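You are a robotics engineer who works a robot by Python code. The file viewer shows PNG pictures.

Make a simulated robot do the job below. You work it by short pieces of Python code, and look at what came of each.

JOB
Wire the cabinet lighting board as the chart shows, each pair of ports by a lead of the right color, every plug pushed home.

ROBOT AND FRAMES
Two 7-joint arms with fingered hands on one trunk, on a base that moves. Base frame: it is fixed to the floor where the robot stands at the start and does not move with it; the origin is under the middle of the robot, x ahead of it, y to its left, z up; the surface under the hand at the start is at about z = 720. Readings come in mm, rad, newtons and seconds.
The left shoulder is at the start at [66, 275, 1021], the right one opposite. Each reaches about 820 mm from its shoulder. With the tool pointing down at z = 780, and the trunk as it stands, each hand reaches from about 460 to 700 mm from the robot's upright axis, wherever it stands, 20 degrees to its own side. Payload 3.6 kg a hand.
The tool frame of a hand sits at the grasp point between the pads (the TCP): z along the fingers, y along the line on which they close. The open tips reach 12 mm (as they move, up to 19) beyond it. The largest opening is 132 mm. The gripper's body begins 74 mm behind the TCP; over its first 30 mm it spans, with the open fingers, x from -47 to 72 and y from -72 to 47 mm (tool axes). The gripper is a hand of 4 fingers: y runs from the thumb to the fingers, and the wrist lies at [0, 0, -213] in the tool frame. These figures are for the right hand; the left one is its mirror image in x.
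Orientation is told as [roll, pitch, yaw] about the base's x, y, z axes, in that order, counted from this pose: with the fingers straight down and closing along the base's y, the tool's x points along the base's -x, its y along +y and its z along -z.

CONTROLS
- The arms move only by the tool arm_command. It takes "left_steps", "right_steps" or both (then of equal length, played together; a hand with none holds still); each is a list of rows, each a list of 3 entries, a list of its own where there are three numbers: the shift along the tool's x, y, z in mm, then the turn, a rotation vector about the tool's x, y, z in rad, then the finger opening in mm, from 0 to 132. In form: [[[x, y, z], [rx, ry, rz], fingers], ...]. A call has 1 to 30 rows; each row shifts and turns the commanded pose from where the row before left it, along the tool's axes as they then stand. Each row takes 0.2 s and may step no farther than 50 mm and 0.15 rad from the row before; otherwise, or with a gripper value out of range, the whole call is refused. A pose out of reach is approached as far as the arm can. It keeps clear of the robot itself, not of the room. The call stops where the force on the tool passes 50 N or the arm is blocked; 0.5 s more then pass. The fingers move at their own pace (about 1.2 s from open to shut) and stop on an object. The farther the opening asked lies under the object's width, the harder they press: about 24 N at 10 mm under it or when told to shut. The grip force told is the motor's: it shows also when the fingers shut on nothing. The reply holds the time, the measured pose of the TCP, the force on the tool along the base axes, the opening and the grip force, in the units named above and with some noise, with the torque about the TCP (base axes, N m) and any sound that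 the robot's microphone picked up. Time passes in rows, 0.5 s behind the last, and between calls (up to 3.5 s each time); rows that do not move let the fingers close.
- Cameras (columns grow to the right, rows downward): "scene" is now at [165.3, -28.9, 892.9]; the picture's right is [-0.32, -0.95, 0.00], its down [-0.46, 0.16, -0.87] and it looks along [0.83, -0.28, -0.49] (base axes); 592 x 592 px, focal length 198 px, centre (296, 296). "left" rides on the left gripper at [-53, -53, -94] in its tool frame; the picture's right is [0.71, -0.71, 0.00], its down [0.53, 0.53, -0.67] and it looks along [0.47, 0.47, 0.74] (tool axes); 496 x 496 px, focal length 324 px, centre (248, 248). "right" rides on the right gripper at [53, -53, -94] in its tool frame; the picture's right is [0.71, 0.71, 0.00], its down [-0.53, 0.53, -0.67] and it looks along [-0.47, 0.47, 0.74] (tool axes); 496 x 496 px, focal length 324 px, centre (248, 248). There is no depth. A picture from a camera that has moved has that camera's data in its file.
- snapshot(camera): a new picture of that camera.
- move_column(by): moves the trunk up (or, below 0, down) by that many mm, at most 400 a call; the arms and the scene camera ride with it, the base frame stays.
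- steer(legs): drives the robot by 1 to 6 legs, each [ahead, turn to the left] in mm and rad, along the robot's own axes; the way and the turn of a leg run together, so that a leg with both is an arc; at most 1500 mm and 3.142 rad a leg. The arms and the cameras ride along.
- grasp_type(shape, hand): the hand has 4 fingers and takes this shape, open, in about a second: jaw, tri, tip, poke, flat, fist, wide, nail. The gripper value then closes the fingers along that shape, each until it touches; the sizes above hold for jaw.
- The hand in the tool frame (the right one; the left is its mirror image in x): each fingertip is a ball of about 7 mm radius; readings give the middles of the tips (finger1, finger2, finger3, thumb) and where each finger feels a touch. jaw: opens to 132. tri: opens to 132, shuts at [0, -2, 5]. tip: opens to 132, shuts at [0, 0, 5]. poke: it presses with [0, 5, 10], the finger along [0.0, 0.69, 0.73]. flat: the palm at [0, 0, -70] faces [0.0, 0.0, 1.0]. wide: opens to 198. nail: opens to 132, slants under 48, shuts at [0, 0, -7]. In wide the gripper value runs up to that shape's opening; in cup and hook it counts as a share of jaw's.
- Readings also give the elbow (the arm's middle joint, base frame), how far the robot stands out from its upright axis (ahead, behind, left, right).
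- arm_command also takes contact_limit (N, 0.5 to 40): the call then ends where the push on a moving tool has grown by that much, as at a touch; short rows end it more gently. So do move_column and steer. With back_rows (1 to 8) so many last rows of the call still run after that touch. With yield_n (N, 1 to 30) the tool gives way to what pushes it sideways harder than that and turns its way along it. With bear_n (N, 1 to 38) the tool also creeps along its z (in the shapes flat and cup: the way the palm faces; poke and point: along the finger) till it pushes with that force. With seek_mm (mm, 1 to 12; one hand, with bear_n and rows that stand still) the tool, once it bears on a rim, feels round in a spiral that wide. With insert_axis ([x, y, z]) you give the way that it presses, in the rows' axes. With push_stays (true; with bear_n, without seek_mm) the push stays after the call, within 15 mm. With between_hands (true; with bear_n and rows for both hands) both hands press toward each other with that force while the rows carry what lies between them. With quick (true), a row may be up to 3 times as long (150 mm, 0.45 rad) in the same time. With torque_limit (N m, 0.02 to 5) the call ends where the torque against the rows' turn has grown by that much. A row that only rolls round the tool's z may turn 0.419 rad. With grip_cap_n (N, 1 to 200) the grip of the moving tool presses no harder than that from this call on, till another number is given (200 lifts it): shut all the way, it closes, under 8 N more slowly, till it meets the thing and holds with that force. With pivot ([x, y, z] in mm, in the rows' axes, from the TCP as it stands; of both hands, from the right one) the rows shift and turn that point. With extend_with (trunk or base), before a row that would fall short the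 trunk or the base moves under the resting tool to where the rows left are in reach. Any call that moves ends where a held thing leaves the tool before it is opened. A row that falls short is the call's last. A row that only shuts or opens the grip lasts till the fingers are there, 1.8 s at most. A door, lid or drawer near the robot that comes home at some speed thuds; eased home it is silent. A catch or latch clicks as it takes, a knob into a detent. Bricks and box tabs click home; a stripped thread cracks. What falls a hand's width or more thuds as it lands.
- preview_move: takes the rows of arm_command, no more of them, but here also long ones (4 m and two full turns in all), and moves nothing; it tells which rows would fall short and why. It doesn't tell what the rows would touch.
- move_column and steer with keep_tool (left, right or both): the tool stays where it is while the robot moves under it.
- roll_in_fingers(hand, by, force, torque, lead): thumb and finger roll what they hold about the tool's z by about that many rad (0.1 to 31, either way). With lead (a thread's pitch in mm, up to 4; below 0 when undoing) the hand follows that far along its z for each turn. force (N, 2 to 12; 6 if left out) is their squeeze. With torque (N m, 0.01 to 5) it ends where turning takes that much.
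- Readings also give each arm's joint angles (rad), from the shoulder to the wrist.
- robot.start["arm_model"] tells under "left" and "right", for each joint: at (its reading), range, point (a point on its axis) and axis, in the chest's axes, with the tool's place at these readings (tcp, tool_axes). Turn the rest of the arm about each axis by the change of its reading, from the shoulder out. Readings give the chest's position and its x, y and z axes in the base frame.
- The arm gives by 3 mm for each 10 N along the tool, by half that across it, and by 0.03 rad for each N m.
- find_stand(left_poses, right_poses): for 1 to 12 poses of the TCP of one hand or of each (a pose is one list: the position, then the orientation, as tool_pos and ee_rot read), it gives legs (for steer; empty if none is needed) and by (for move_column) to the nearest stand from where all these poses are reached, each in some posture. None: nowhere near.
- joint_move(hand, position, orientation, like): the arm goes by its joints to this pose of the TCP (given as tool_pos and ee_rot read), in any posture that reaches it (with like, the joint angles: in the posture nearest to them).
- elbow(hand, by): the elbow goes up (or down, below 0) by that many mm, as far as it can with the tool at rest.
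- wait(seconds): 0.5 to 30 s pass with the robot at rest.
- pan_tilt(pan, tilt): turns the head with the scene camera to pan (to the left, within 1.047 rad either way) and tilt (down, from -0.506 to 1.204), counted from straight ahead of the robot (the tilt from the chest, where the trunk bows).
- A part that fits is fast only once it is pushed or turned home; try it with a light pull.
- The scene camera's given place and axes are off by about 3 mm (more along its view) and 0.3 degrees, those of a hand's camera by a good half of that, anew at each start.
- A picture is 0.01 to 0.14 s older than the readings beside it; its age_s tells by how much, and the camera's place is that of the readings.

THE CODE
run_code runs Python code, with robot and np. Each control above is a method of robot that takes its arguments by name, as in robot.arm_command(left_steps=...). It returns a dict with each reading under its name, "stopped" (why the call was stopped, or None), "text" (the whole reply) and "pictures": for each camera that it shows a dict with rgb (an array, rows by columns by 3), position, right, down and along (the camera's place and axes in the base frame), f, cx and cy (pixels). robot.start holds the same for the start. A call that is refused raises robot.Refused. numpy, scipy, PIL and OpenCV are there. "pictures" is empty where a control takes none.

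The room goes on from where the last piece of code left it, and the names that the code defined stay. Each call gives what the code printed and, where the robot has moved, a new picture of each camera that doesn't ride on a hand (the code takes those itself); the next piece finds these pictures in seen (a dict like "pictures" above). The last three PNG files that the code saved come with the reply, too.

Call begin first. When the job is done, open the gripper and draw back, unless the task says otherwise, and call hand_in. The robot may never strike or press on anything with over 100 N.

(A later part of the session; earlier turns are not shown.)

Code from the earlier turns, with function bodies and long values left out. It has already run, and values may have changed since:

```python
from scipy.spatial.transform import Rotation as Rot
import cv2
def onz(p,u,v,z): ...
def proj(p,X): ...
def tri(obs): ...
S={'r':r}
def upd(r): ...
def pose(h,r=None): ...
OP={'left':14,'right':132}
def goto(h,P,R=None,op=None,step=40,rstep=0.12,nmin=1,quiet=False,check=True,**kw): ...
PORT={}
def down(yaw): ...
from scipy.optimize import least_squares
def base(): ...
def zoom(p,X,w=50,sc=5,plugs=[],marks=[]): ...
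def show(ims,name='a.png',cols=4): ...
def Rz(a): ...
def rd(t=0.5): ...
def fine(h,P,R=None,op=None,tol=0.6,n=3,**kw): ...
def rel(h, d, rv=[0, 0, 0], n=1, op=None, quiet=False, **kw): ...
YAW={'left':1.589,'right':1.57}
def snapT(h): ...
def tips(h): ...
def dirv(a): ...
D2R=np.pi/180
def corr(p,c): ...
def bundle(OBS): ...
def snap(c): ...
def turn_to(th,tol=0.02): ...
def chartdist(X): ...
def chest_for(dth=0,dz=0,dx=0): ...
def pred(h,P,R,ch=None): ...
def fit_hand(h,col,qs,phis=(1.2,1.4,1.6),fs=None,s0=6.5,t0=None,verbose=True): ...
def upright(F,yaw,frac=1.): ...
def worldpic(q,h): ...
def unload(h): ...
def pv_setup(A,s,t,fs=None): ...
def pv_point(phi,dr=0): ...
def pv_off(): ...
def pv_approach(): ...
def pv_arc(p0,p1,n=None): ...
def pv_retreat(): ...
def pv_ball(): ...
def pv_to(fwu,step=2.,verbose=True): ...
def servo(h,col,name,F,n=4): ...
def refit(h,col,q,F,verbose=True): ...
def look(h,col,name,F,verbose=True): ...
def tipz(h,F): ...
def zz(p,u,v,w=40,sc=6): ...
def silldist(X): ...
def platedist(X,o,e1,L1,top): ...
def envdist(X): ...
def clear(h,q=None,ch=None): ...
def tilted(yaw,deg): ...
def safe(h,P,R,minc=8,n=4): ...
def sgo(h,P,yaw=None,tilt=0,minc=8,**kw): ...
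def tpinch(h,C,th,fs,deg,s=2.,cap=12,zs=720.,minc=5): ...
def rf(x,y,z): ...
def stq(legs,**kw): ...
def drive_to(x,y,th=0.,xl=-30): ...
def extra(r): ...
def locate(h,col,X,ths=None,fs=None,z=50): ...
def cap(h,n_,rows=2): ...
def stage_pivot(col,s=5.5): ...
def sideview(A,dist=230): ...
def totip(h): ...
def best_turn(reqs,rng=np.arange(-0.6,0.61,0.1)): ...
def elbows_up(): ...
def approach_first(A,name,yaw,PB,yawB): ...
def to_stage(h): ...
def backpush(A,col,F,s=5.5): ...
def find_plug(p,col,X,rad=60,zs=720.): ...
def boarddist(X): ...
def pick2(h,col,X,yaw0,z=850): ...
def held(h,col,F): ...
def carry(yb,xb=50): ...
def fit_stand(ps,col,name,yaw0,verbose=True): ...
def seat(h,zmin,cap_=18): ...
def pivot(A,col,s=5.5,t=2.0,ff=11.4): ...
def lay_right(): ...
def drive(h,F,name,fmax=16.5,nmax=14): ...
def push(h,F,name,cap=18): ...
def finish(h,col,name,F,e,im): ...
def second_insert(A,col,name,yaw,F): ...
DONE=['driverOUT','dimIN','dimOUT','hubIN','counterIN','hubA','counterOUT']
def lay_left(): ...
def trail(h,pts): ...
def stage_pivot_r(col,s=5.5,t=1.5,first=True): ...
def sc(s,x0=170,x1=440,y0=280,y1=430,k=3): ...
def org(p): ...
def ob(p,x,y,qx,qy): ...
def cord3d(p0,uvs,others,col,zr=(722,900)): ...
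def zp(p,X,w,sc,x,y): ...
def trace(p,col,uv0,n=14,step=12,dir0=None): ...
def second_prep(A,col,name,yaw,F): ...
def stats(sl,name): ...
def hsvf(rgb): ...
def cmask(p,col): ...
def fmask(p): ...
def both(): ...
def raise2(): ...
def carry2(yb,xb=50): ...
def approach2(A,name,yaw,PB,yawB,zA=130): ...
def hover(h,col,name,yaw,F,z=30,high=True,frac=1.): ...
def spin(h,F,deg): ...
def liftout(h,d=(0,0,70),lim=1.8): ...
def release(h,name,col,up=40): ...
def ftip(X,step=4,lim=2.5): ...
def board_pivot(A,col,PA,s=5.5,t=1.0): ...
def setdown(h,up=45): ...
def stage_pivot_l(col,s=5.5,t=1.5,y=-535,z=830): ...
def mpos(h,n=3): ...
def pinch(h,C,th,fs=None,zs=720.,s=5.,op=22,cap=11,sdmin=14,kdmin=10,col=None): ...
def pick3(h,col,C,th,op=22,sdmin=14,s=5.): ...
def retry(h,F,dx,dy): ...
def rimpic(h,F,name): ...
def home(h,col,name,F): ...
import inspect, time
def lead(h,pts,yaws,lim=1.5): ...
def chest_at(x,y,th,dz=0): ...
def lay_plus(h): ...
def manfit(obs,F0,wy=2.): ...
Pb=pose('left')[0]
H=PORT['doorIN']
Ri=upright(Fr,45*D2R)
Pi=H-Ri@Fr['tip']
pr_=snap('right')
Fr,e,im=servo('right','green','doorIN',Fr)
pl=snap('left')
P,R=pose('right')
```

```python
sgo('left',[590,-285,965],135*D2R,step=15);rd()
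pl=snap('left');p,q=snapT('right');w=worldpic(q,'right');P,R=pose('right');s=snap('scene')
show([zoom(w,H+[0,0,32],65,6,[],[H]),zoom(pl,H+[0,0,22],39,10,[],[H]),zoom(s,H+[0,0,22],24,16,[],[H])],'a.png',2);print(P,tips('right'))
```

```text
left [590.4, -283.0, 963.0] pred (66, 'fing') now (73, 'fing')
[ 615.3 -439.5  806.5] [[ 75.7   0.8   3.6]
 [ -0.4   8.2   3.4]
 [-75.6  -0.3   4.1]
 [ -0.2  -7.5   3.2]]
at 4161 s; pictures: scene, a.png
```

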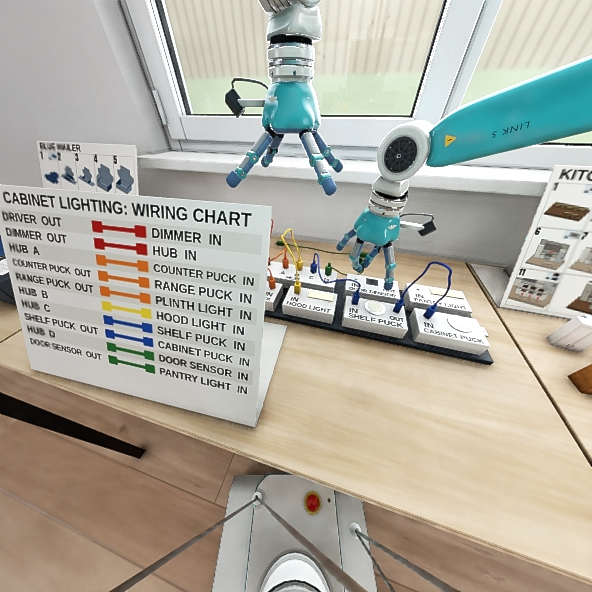

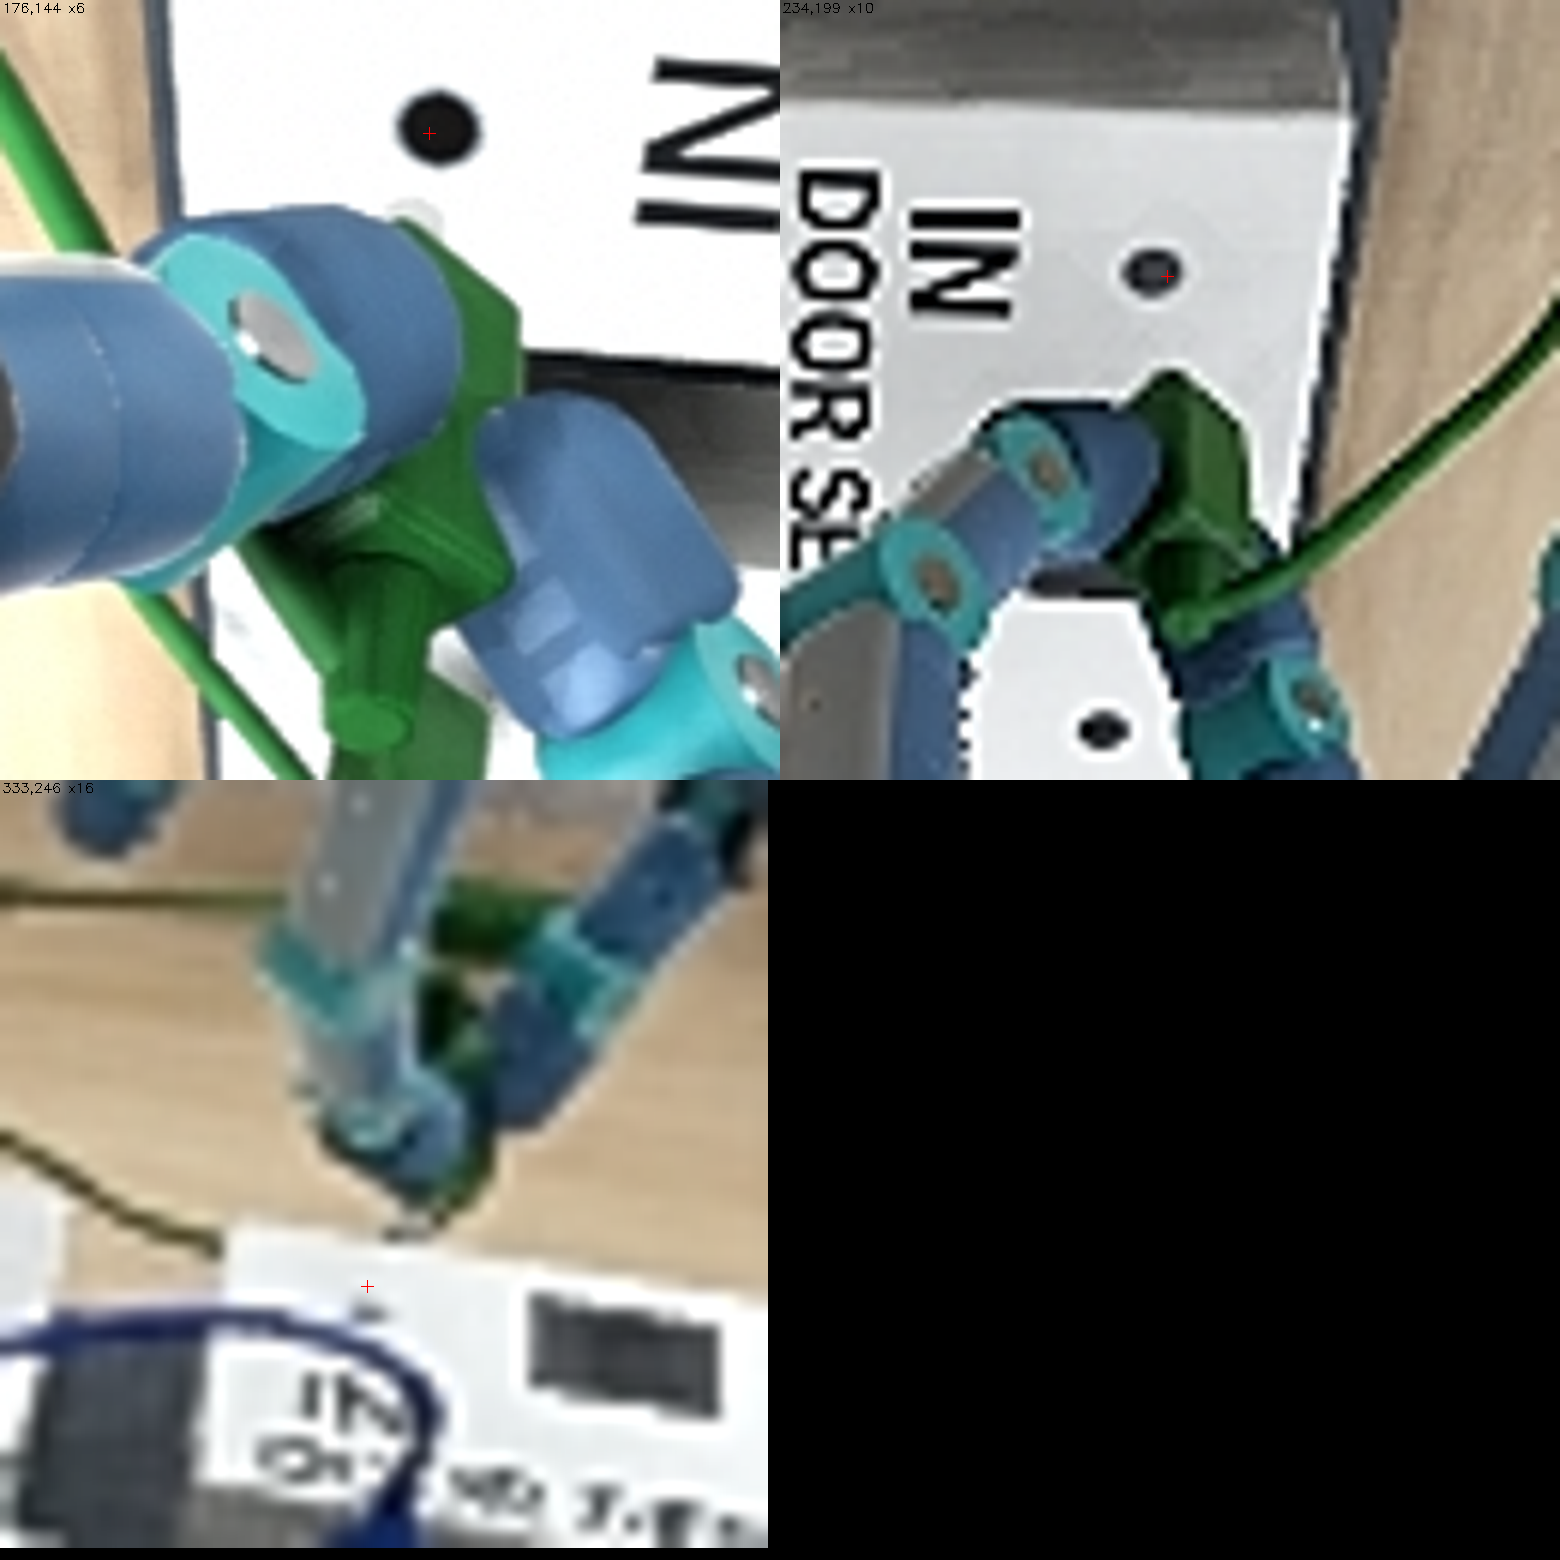

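```python
def reref(p,uv,H):
    d=H-onz(p,*uv,H[2]);p=dict(p);p['position']=p['position']+d;print('shift',d.round(1));return p,d
w2,dw=reref(w,(249.2,165.3),H);pl2,_=reref(pl,(271.2,226.3),H)
def mk(x):
    Rm=Rot.from_rotvec([x[3],x[4],0]).as_matrix()@Rz(x[5])@np.array([[0,0,1],[0,1,0],[-1,0,0.]]);return x[:3],Rm
def ff(x):
    C,Rm=mk(x);a=Rm[:,0]
    cs=[C+a*12.5+Rm[:,1]*i*5.7+Rm[:,2]*j*5.2 for i in(-1,1) for j in(-1,1)];near=min(cs,key=lambda c:proj(pl2,c)[1])
    return np.r_[proj(w2,C+a*20.25)-[245.2,181.7],proj(w2,C-a*22.5)-[237.8,264.2],(proj(w2,C-a*12.5)-[240.2,240.7])*.4,proj(pl2,C-a*22.5)-[274.5,261.5],(proj(pl2,C-a*12.5)-[274.5,255.3])*.5,proj(pl2,near)-[273.2,236],(x[5]-45*D2R)*20]
o=least_squares(ff,np.r_[H+[0,0,36],0,0,45*D2R]);C,Rm=mk(o.x);tipW=C+Rm[:,0]*23
print('tip-hole',(tipW-H).round(1),'axis',Rm[:,0].round(3),o.fun.round(1));print('tool tip',(R.T@(tipW-dw-P)).round(1),'axis',(R.T@Rm[:,0]).round(3))
show([zoom(w2,H+[0,0,32],65,6,[(C,Rm)],[H]),zoom(pl2,H+[0,0,22],39,10,[(C,Rm)],[H])],'a.png',2)
```

```text
shift [0.8 0.6 0. ]
shift [ 1.8 -0.5  0. ]
tip-hole [ 0.6 -3.3 15.1] axis [ 0.018 -0.116 -0.993] [-0.2  0.  -0.2 -0.2 -0.2  0.4 -0.4 -0.2 -0.4  0.1 -0.5  0.1 -0.2]
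tool tip [ 0.9 -2.  29.5] axis [ 0.173 -0.098  0.98 ]
at 4161 s; pictures: a.png
```

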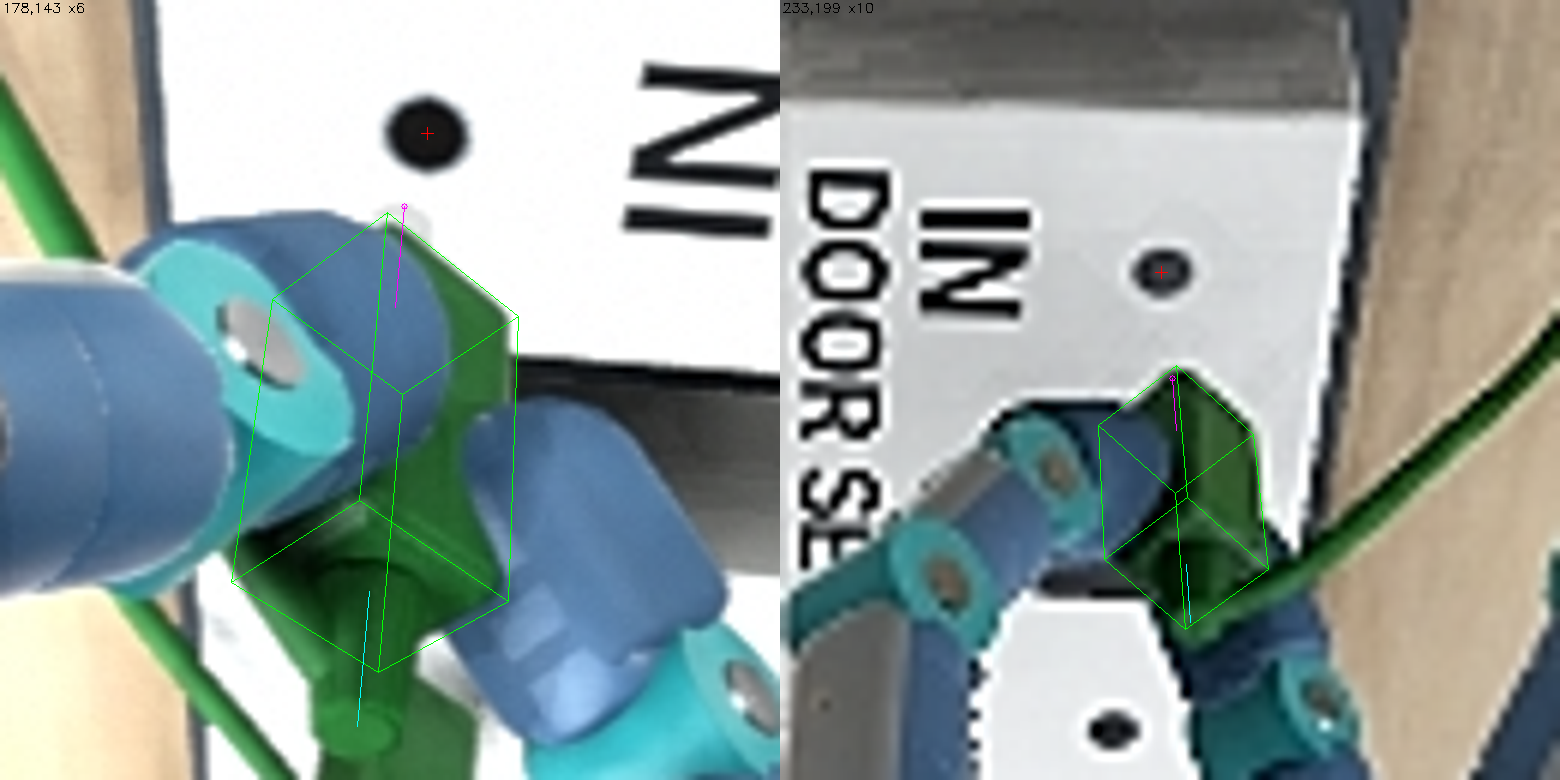

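```python
Ft=dict(Fr);Ft['C']=R.T@(C-dw-P);Ft['R']=R.T@Rm;Ft['tip']=R.T@(tipW-dw-P);Fr=Ft
Hh=H-dw
Rn=Rot.from_rotvec([2.5*D2R,1*D2R,0]).as_matrix()@R
fine('right',Hh+[0,-0.4,10]-Rn@Fr['tip'],Rn,n=2,step=4)
r=goto('right',Hh+[0,-0.2,4.5]-Rn@Fr['tip'],Rn,step=2,contact_limit=3,quiet=True);rd()
Pm=mpos('right',3);tp=Pm+pose('right')[1]@Fr['tip'];print('tip-hole',(tp-Hh).round(1))
im1=rimpic('right',Fr,'doorIN')
if np.hypot(*(tp-Hh)[:2])>0.9: rel('right',np.r_[(Hh-tp)[:2],0],quiet=True);rd()
ok=push('right',Fr,'doorIN',cap=17)
pl=snap('left');show([im1,rimpic('right',Fr,'doorIN'),zoom(pl,H+[0,0,15],25,10)]);print(ok,S['r']['right_opening'],S['r'].get('right_touch'))
```

```text
tip-hole [-0.   0.2  4. ]
first depth 2.5 [-0.25, -0.28, 2.89]
['2.5/-0.3,0.2,4.0', '2.8/-0.3,-0.3,5.3', '4.1/-0.4,-1.6,8.9', '5.0/-1.9,-0.9,10.4', '5.1/-2.1,-1.9,12.3', '5.6/-1.1,-1.8,14.2', '6.4/-2.1,-3.3,16.6'] snap False
False 7.3 [None, [0.0, 7.4, 5.8], None, [0.2, -3.5, 3.6]]
at 4175 s; pictures: scene, a.png
```

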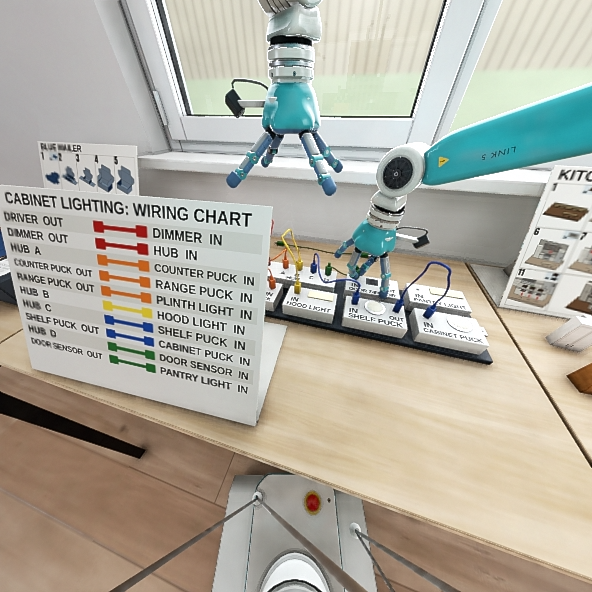

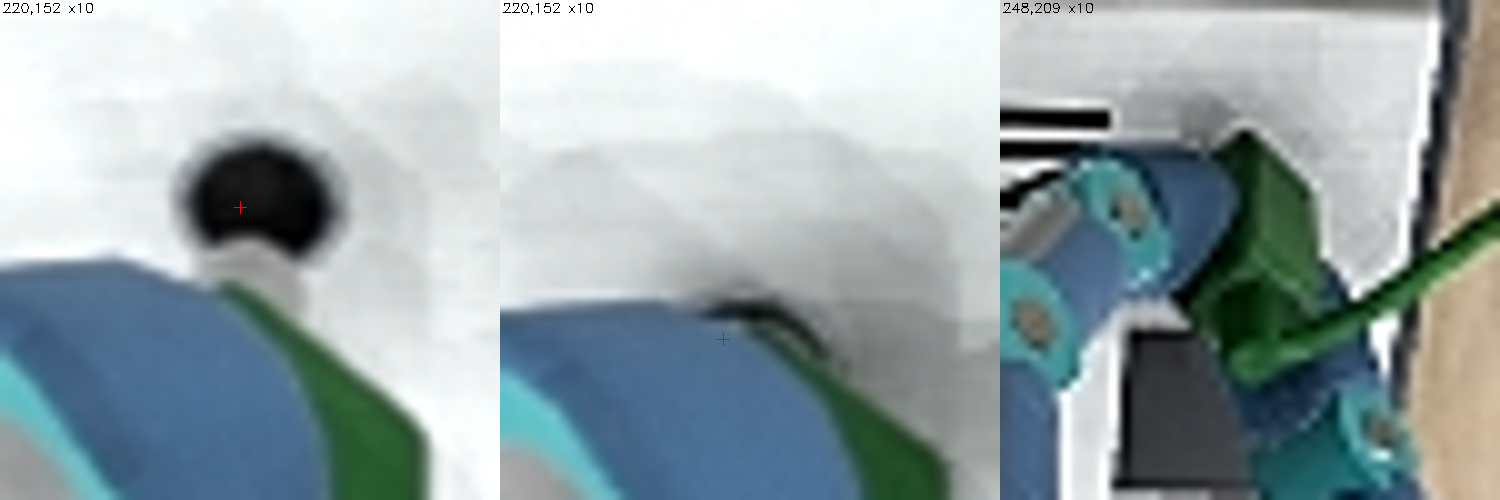

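```python
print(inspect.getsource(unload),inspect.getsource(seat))
rel('right',[0,0,4.5],n=3,quiet=True);r=rd();print(r['right_mean force'],762-tipz('right',Fr))
pl=snap('left');p,q=snapT('right');w=worldpic(q,'right');P,R=pose('right')
w2=dict(w);w2['position']=w['position']+dw;pl2=dict(pl);pl2['position']=pl['position']+[1.8,-0.5,0]
Cw,Rw=P+R@Fr['C']+dw,R@Fr['R']
show([zoom(w2,H+[0,0,22],65,6,[(Cw,Rw)],[H]),zoom(pl2,H+[0,0,15],39,10,[(Cw,Rw)],[H]),zoom(w2,H+[0,0,22],65,6),zoom(pl2,H+[0,0,15],39,10)],'a.png',2)
```

```text
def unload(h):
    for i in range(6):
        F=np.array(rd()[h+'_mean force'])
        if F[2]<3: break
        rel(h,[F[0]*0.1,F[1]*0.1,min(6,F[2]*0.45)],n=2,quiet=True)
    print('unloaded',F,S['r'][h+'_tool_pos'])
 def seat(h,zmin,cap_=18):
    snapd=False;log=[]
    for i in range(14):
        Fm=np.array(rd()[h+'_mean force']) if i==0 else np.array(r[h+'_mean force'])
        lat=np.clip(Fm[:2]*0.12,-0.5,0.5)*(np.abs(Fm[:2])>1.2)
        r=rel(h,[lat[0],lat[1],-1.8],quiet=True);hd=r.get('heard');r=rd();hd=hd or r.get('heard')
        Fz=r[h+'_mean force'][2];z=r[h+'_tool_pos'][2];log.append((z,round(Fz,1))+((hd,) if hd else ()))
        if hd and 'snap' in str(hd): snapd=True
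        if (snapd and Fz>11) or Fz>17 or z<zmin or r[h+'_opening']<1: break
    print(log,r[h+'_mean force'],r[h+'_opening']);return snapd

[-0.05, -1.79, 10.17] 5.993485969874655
at 4177 s; pictures: scene, a.png
```

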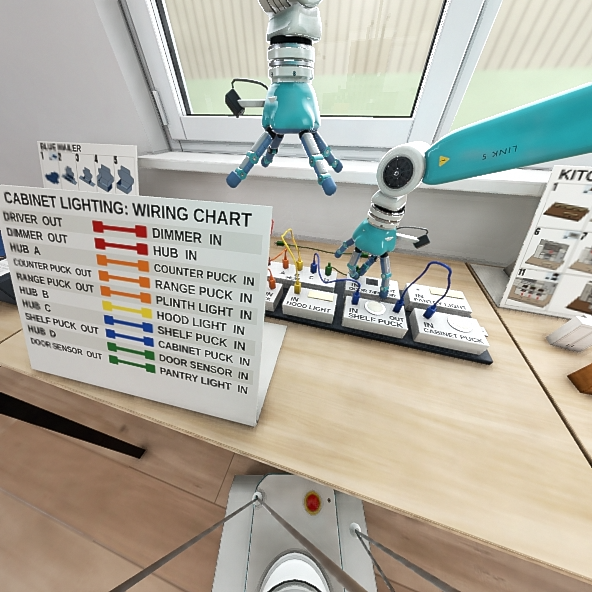

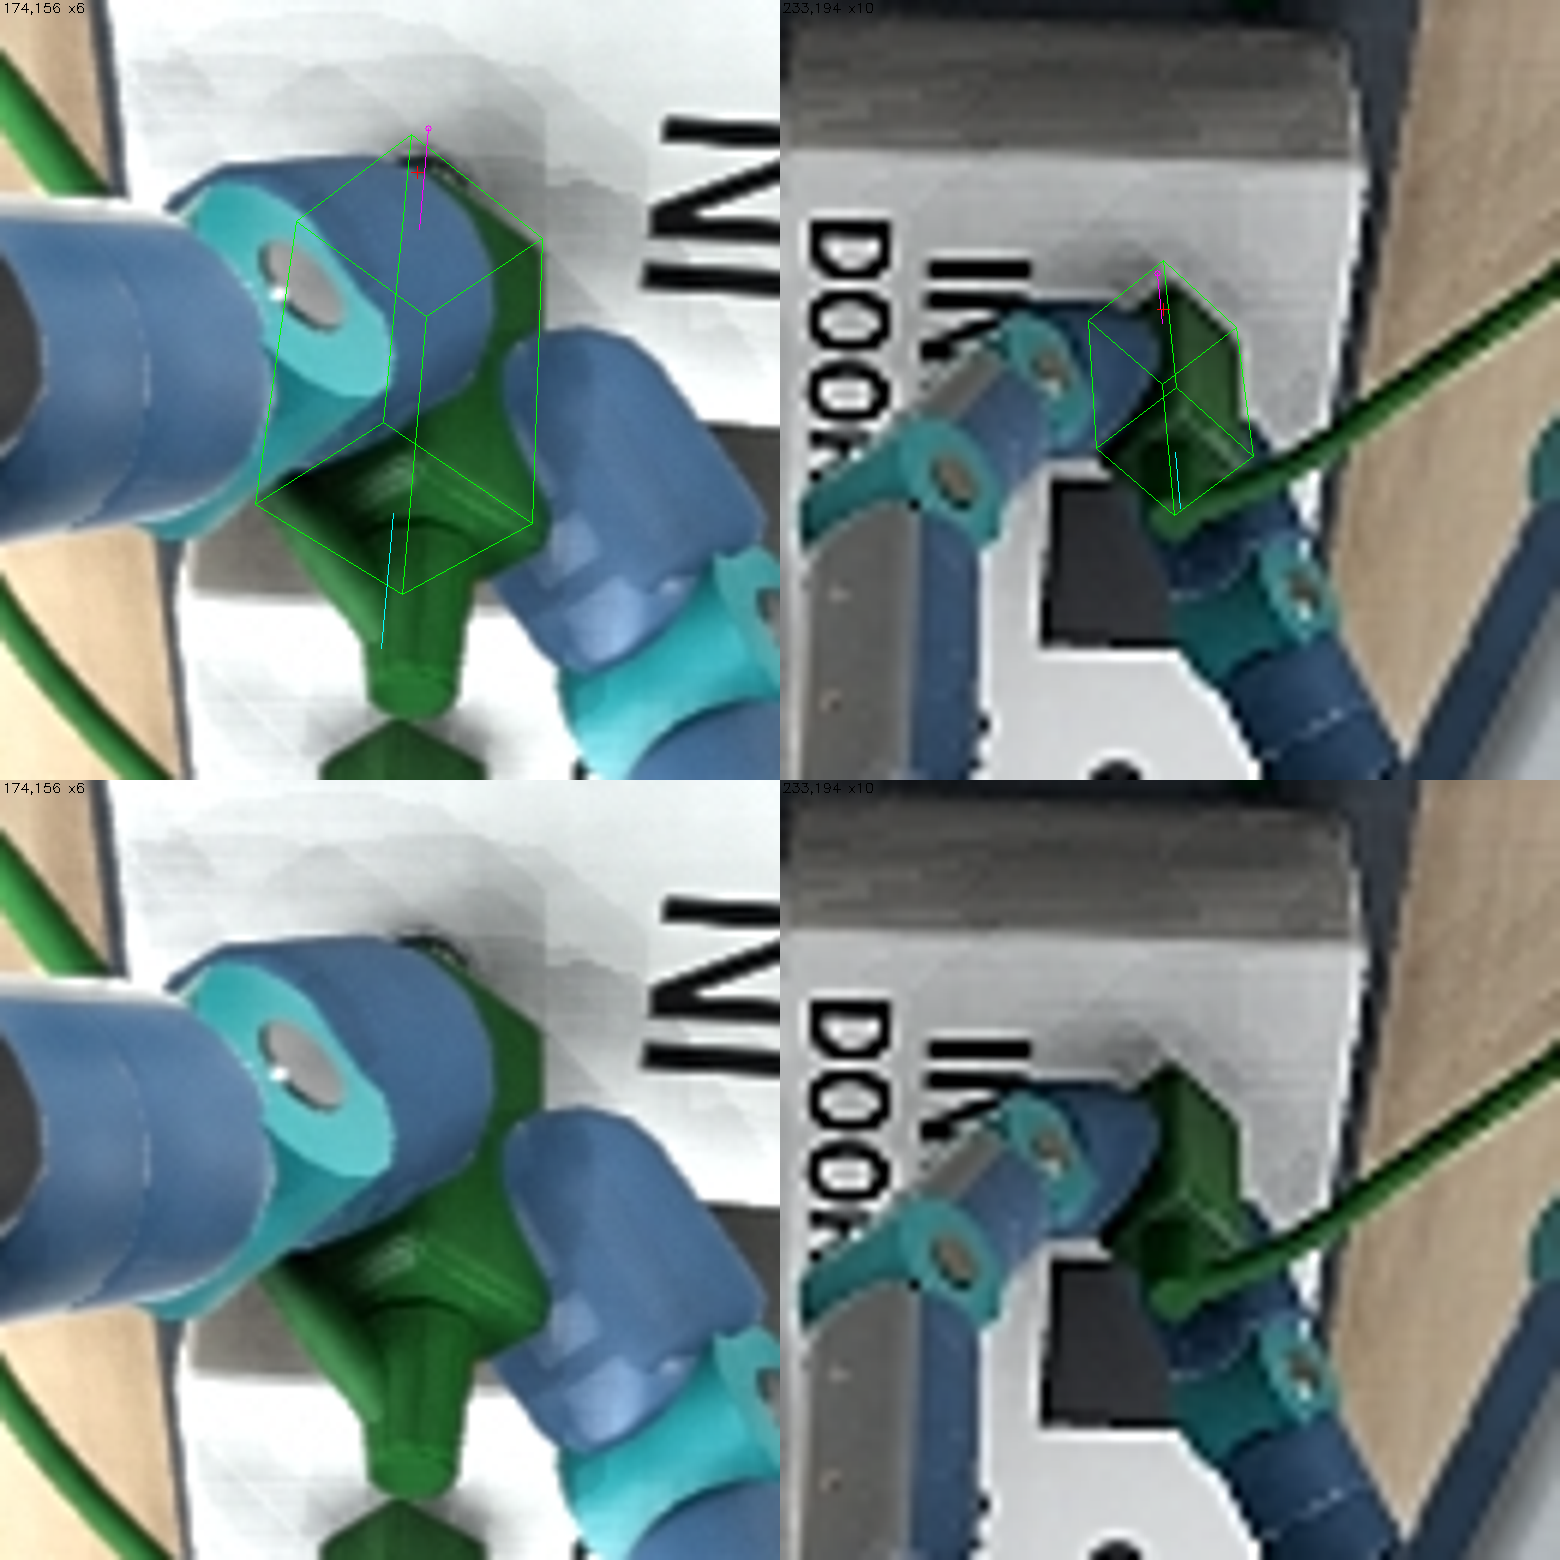

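```python
X,e=tri([(w2,242.8,270.7),(pl2,272.0,246.3)]);print((X-H).round(1),e,'depth',round(45.5-np.linalg.norm(X-H),1))
print(P,R@tips('right')[0]+P,S['r']['right_touch'],S['r']['right_grasp_force'],S['r'].get('right_torque'))
print([k for k in S['r'] if k.startswith('right')])
```

```text
[-2.1  4.2 42. ] [[-1.0, 0.0], [-0.3, -0.0]] depth 3.2
[ 614.8 -436.8  785.4] [ 560.986 -488.569  772.431] [None, [-0.4, 7.3, 5.0], None, [0.1, -3.7, 2.1]] 16.2 [-0.02, -0.02, 0.02]
['right_tool_pos', 'right_ee_rot', 'right_contact_force', 'right_mean force', 'right_torque', 'right_opening', 'right_grasp_force', 'right_shape', 'right_fingertips', 'right_touch', 'right_joint angles', 'right_elbow']
at 4177 s; pictures: none, as the robot has not moved
```

```python
rel('right',[0,0,2.5],n=2,quiet=True);r=rd();print(r['right_mean force'],r['right_tool_pos'])
rel('right',[1.2,-2.6,0],n=2,quiet=True);r=rd();print(r['right_mean force'],r['right_tool_pos'])
def two():
    global pl2,w2
    pl=snap('left');p,q=snapT('right');w=worldpic(q,'right')
    w2=dict(w);w2['position']=w['position']+dw;pl2=dict(pl);pl2['position']=pl['position']+[1.8,-0.5,0]
    M=[H+[0,0,42]];show([zoom(w2,H+[0,0,25],65,6,[],M),zoom(pl2,H+[0,0,20],39,10,[],M)],'a.png',2)
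two()
```

```text
[0.27, -2.39, 4.95] [615.6, -437.6, 786.5]
[-0.79, 1.5, 4.12] [616.0, -439.5, 786.8]
at 4179 s; pictures: scene, a.png
```

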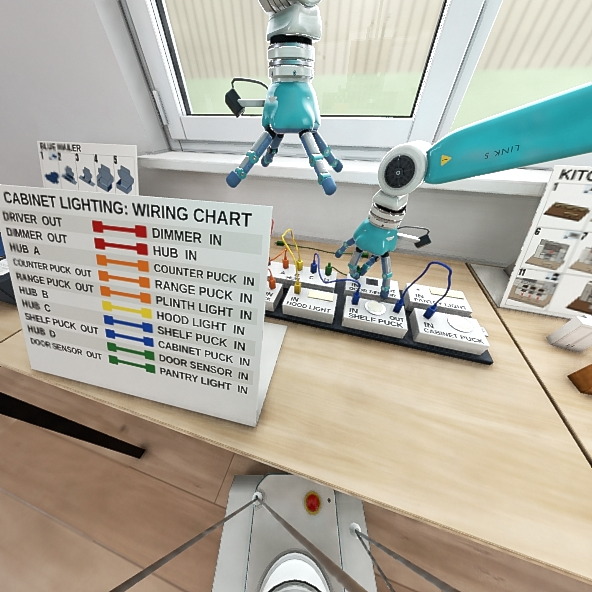

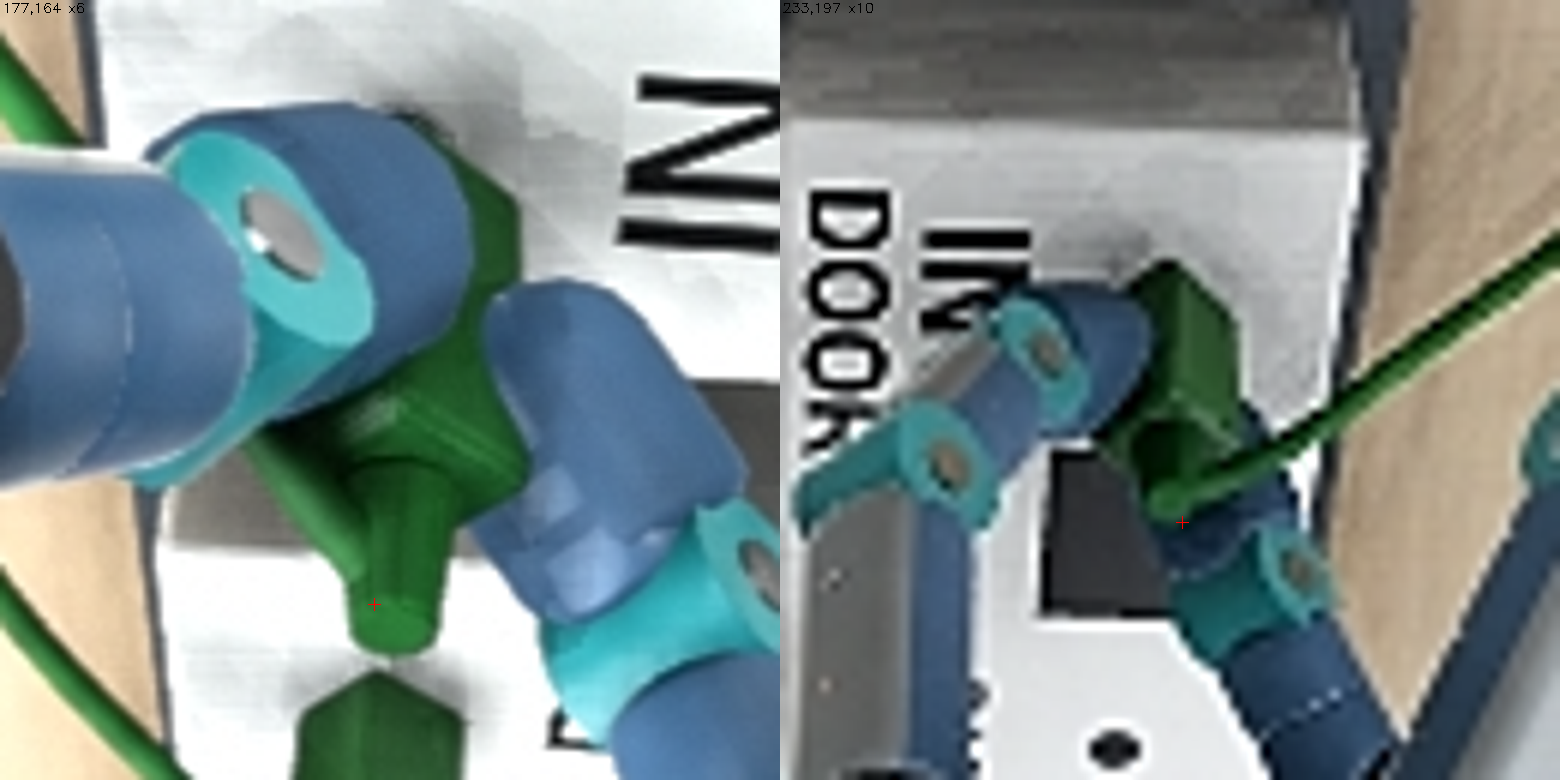

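```python
def drive2(h,k,fmax=17,nmax=14):
    snapd=False;log=[];r=rd();z0=pose(h)[0][2]
    for i in range(nmax):
        Fm=np.array(r[h+'_mean force']);want=np.array(k)*(Fm[2]+2)
        lat=np.clip((Fm[:2]-want)*0.2,-0.8,0.8)*(np.abs(Fm[:2]-want)>0.6)
        r=rel(h,[lat[0],lat[1],-1.8],quiet=True);hd=r.get('heard');r=rd();hd=hd or r.get('heard')
        Fm=r[h+'_mean force'];Fz=Fm[2];dep=z0-pose(h)[0][2];log.append(f'{dep:.1f}/{Fm[0]:.1f},{Fm[1]:.1f},{Fz:.1f}'+(f' {hd}' if hd else ''))
        if hd and 'snap' in str(hd): snapd=True
        if (snapd and Fz>11.5) or Fz>fmax or dep>11: break
    print(log,'snap',snapd,r.get(h+'_touch'),r[h+'_tool_pos']);return snapd
cap('right',19)
ok=drive2('right',(-0.1,0.08));two()
```

```text
['0.3/-1.2,1.4,6.2', '1.0/-2.0,-0.4,10.2', '1.5/-2.2,-0.5,12.6', '3.0/-2.9,-0.2,15.0', '3.8/-2.6,-1.4,17.0'] snap False [None, [0.8, 9.1, 6.7], None, [0.5, -2.9, 2.6]] [615.8, -438.3, 783.0]
at 4185 s; pictures: scene, a.png
```

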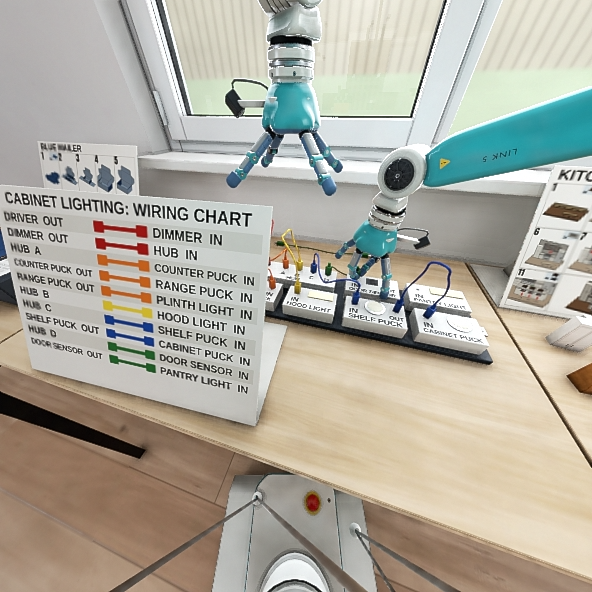

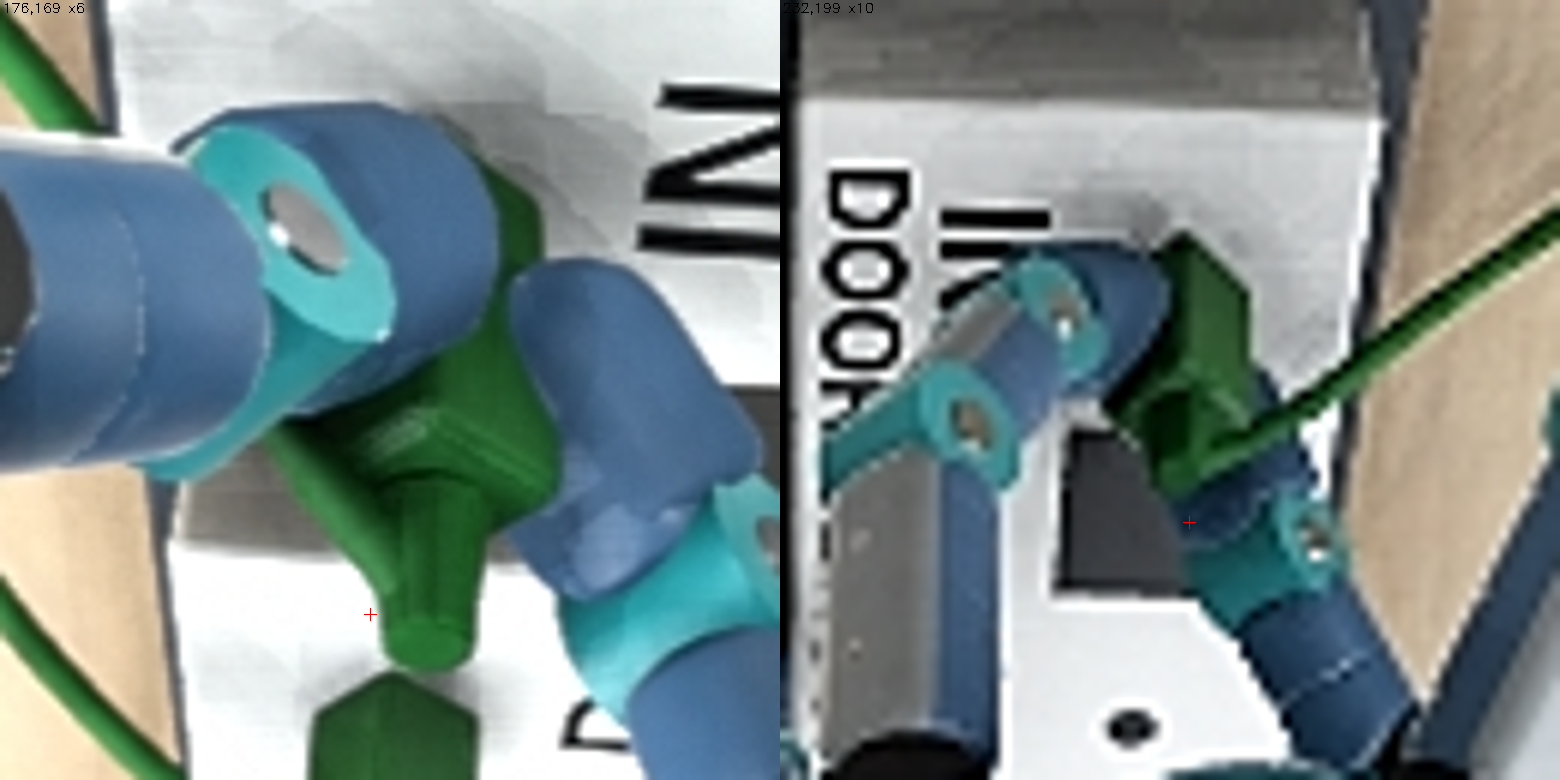

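```python
unload('right');cap('right',16);rd()
P,R=pose('right');piv=H-dw-[0,0,1]
Q=Rot.from_rotvec(np.array([0.76,0.65,0])*6*D2R).as_matrix()@Rz(-3*D2R)
r=goto('right',piv+Q@(P-piv),Q@R,step=2,rstep=0.03,quiet=True);r=rd();print(r['right_mean force'],r['right_tool_pos'],r['right_touch']);YAW['right']-=3*D2R
P,R=pose('right');print([(P+R@t).round(0) for t in tips('right')])
two()
```

```text
unloaded [1.95 1.98 1.21] [613.9, -440.3, 784.9]
[1.46, 2.76, 1.04] [617.0, -443.6, 784.2] [None, [0.5, 9.0, 5.7], None, [0.1, -3.6, 2.7]]
[array([ 560., -492.,  772.]), array([ 610., -435.,  781.]), array([ 674., -394.,  789.]), array([ 621., -446.,  781.])]
at 4191 s; pictures: scene, a.png
```

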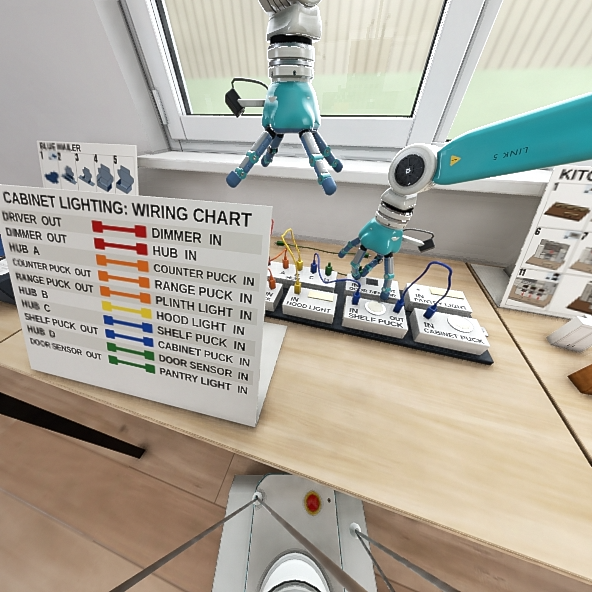

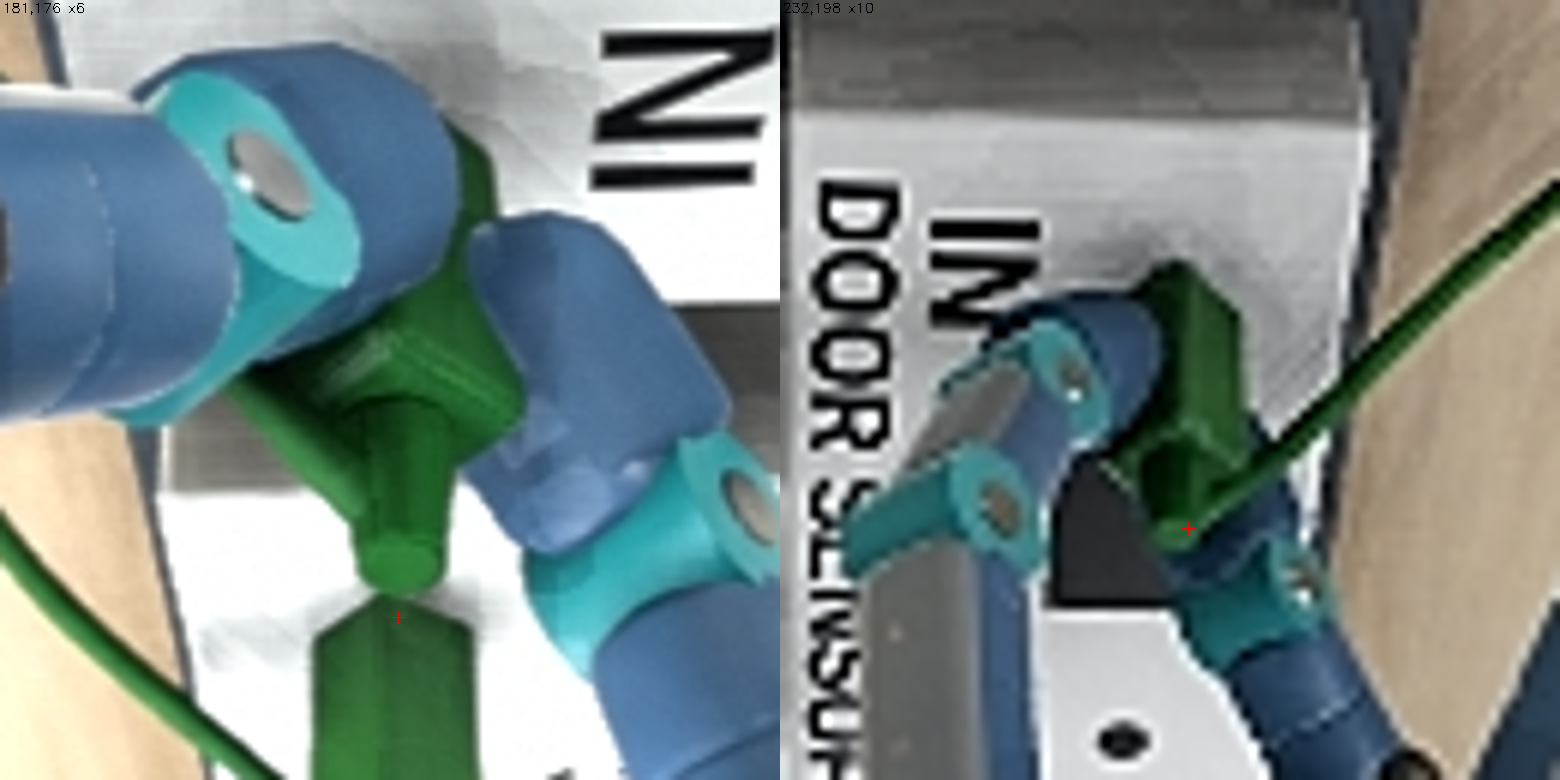

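```python
X,e=tri([(w2,247.7,270.5),(pl2,271.1,251.3)]);print((X-H).round(1),e,'depth',round(45.5-np.linalg.norm(X-H),1))
cap('right',18)
rel('right',[0.6,0.8,-1],quiet=True)
ok=drive2('right',(0,0),fmax=15);two()
```

```text
[-1.  -2.5 40. ] [[1.9, -0.3], [0.6, 0.0]] depth 5.4
['0.2/-1.0,0.1,6.0', '1.2/-1.2,-1.1,10.5', '3.4/-1.0,0.2,7.8 snap', '4.5/0.1,-0.9,10.2', '4.7/0.5,-0.3,11.5', '6.3/0.2,-0.7,15.0'] snap True [None, [0.0, 9.6, 5.5], None, [-0.1, -3.2, 3.9]] [615.9, -440.6, 777.7]
at 4198 s; pictures: scene, a.png
```

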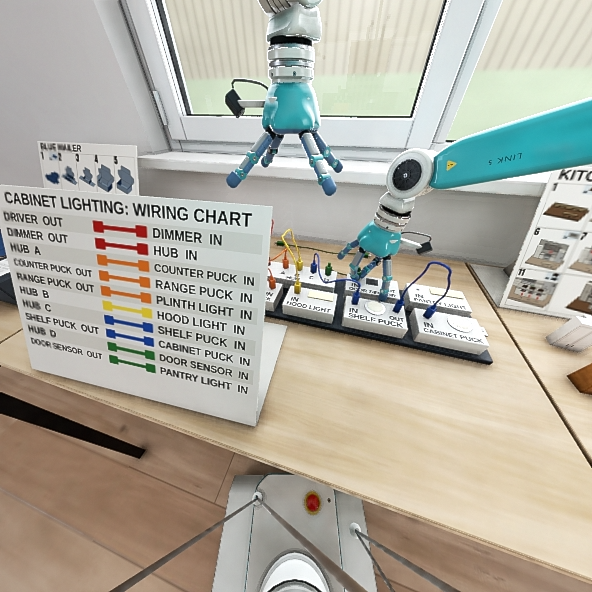

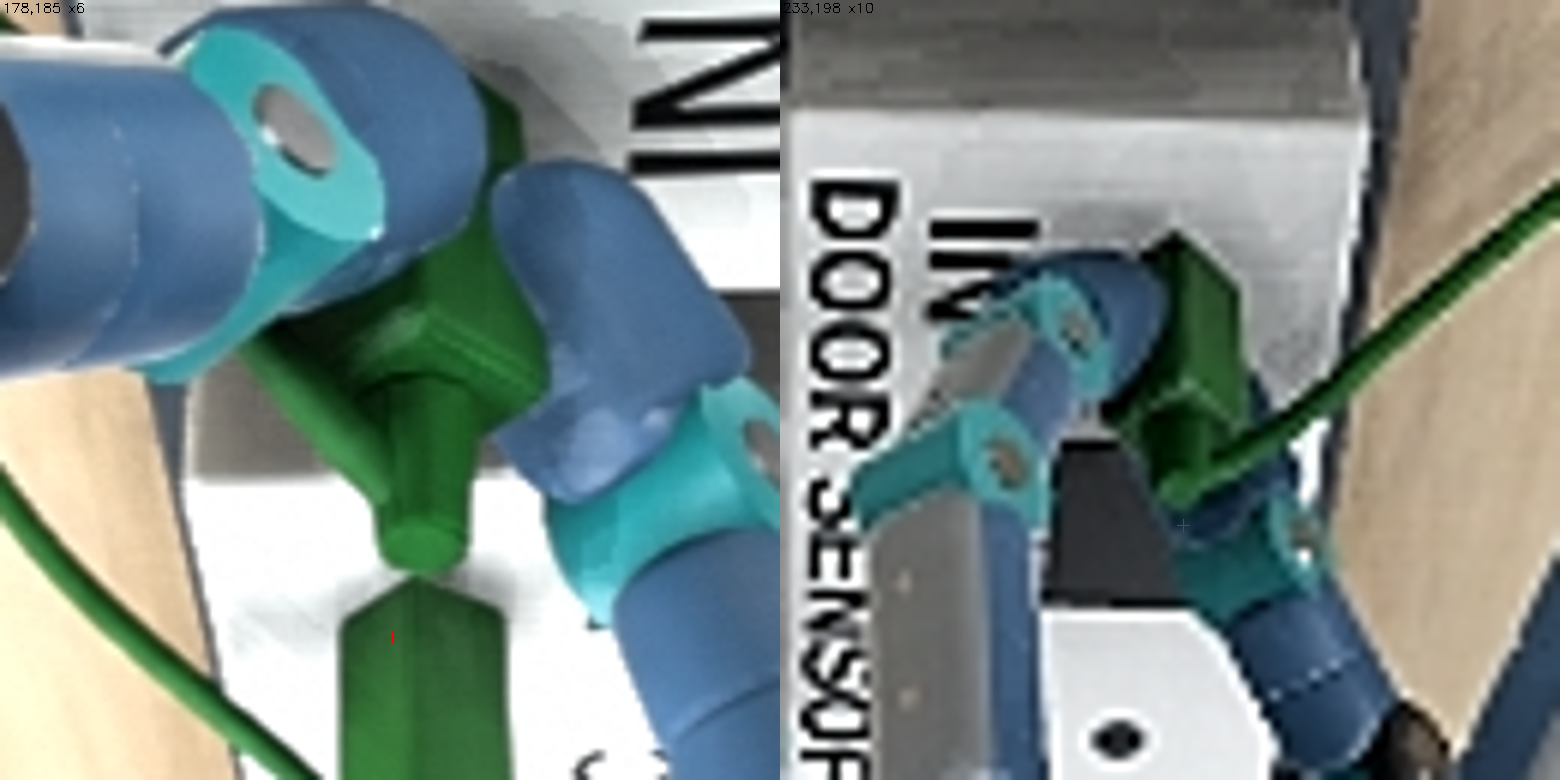

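```python
X,e=tri([(w2,248.3,275.5),(pl2,272.8,247.1)]);print((X-H).round(1),e)
unload('right');cap('right',3,2);rel('right',[0,0,2],quiet=True)
OP['right']=26;upd(robot.arm_command(right_steps=[[[0,0,0],[0,0,0],26]]*2));r=rd();print(r['right_mean force'],r.get('right_touch'),r.get('heard'))
DONE.append('doorIN')
liftout('right',(0,0,40),2.0)
pl=snap('left');pr_=snap('right')
show([cv2.resize(pl['rgb'],(900,900),interpolation=cv2.INTER_CUBIC),cv2.resize(pr_['rgb'],(900,900),interpolation=cv2.INTER_CUBIC)])
```

```text
[-1.  -0.2 36.1] [[-2.1, 0.3], [-0.7, -0.0]]
unloaded [0.32 2.03 1.89] [616.4, -442.3, 779.9]
[-0.2, -0.1, 0.73] None None
lift [617.7, -443.2, 823.1] [-0.31, 0.22, 0.3] None
at 4207 s; pictures: scene, a.png
```

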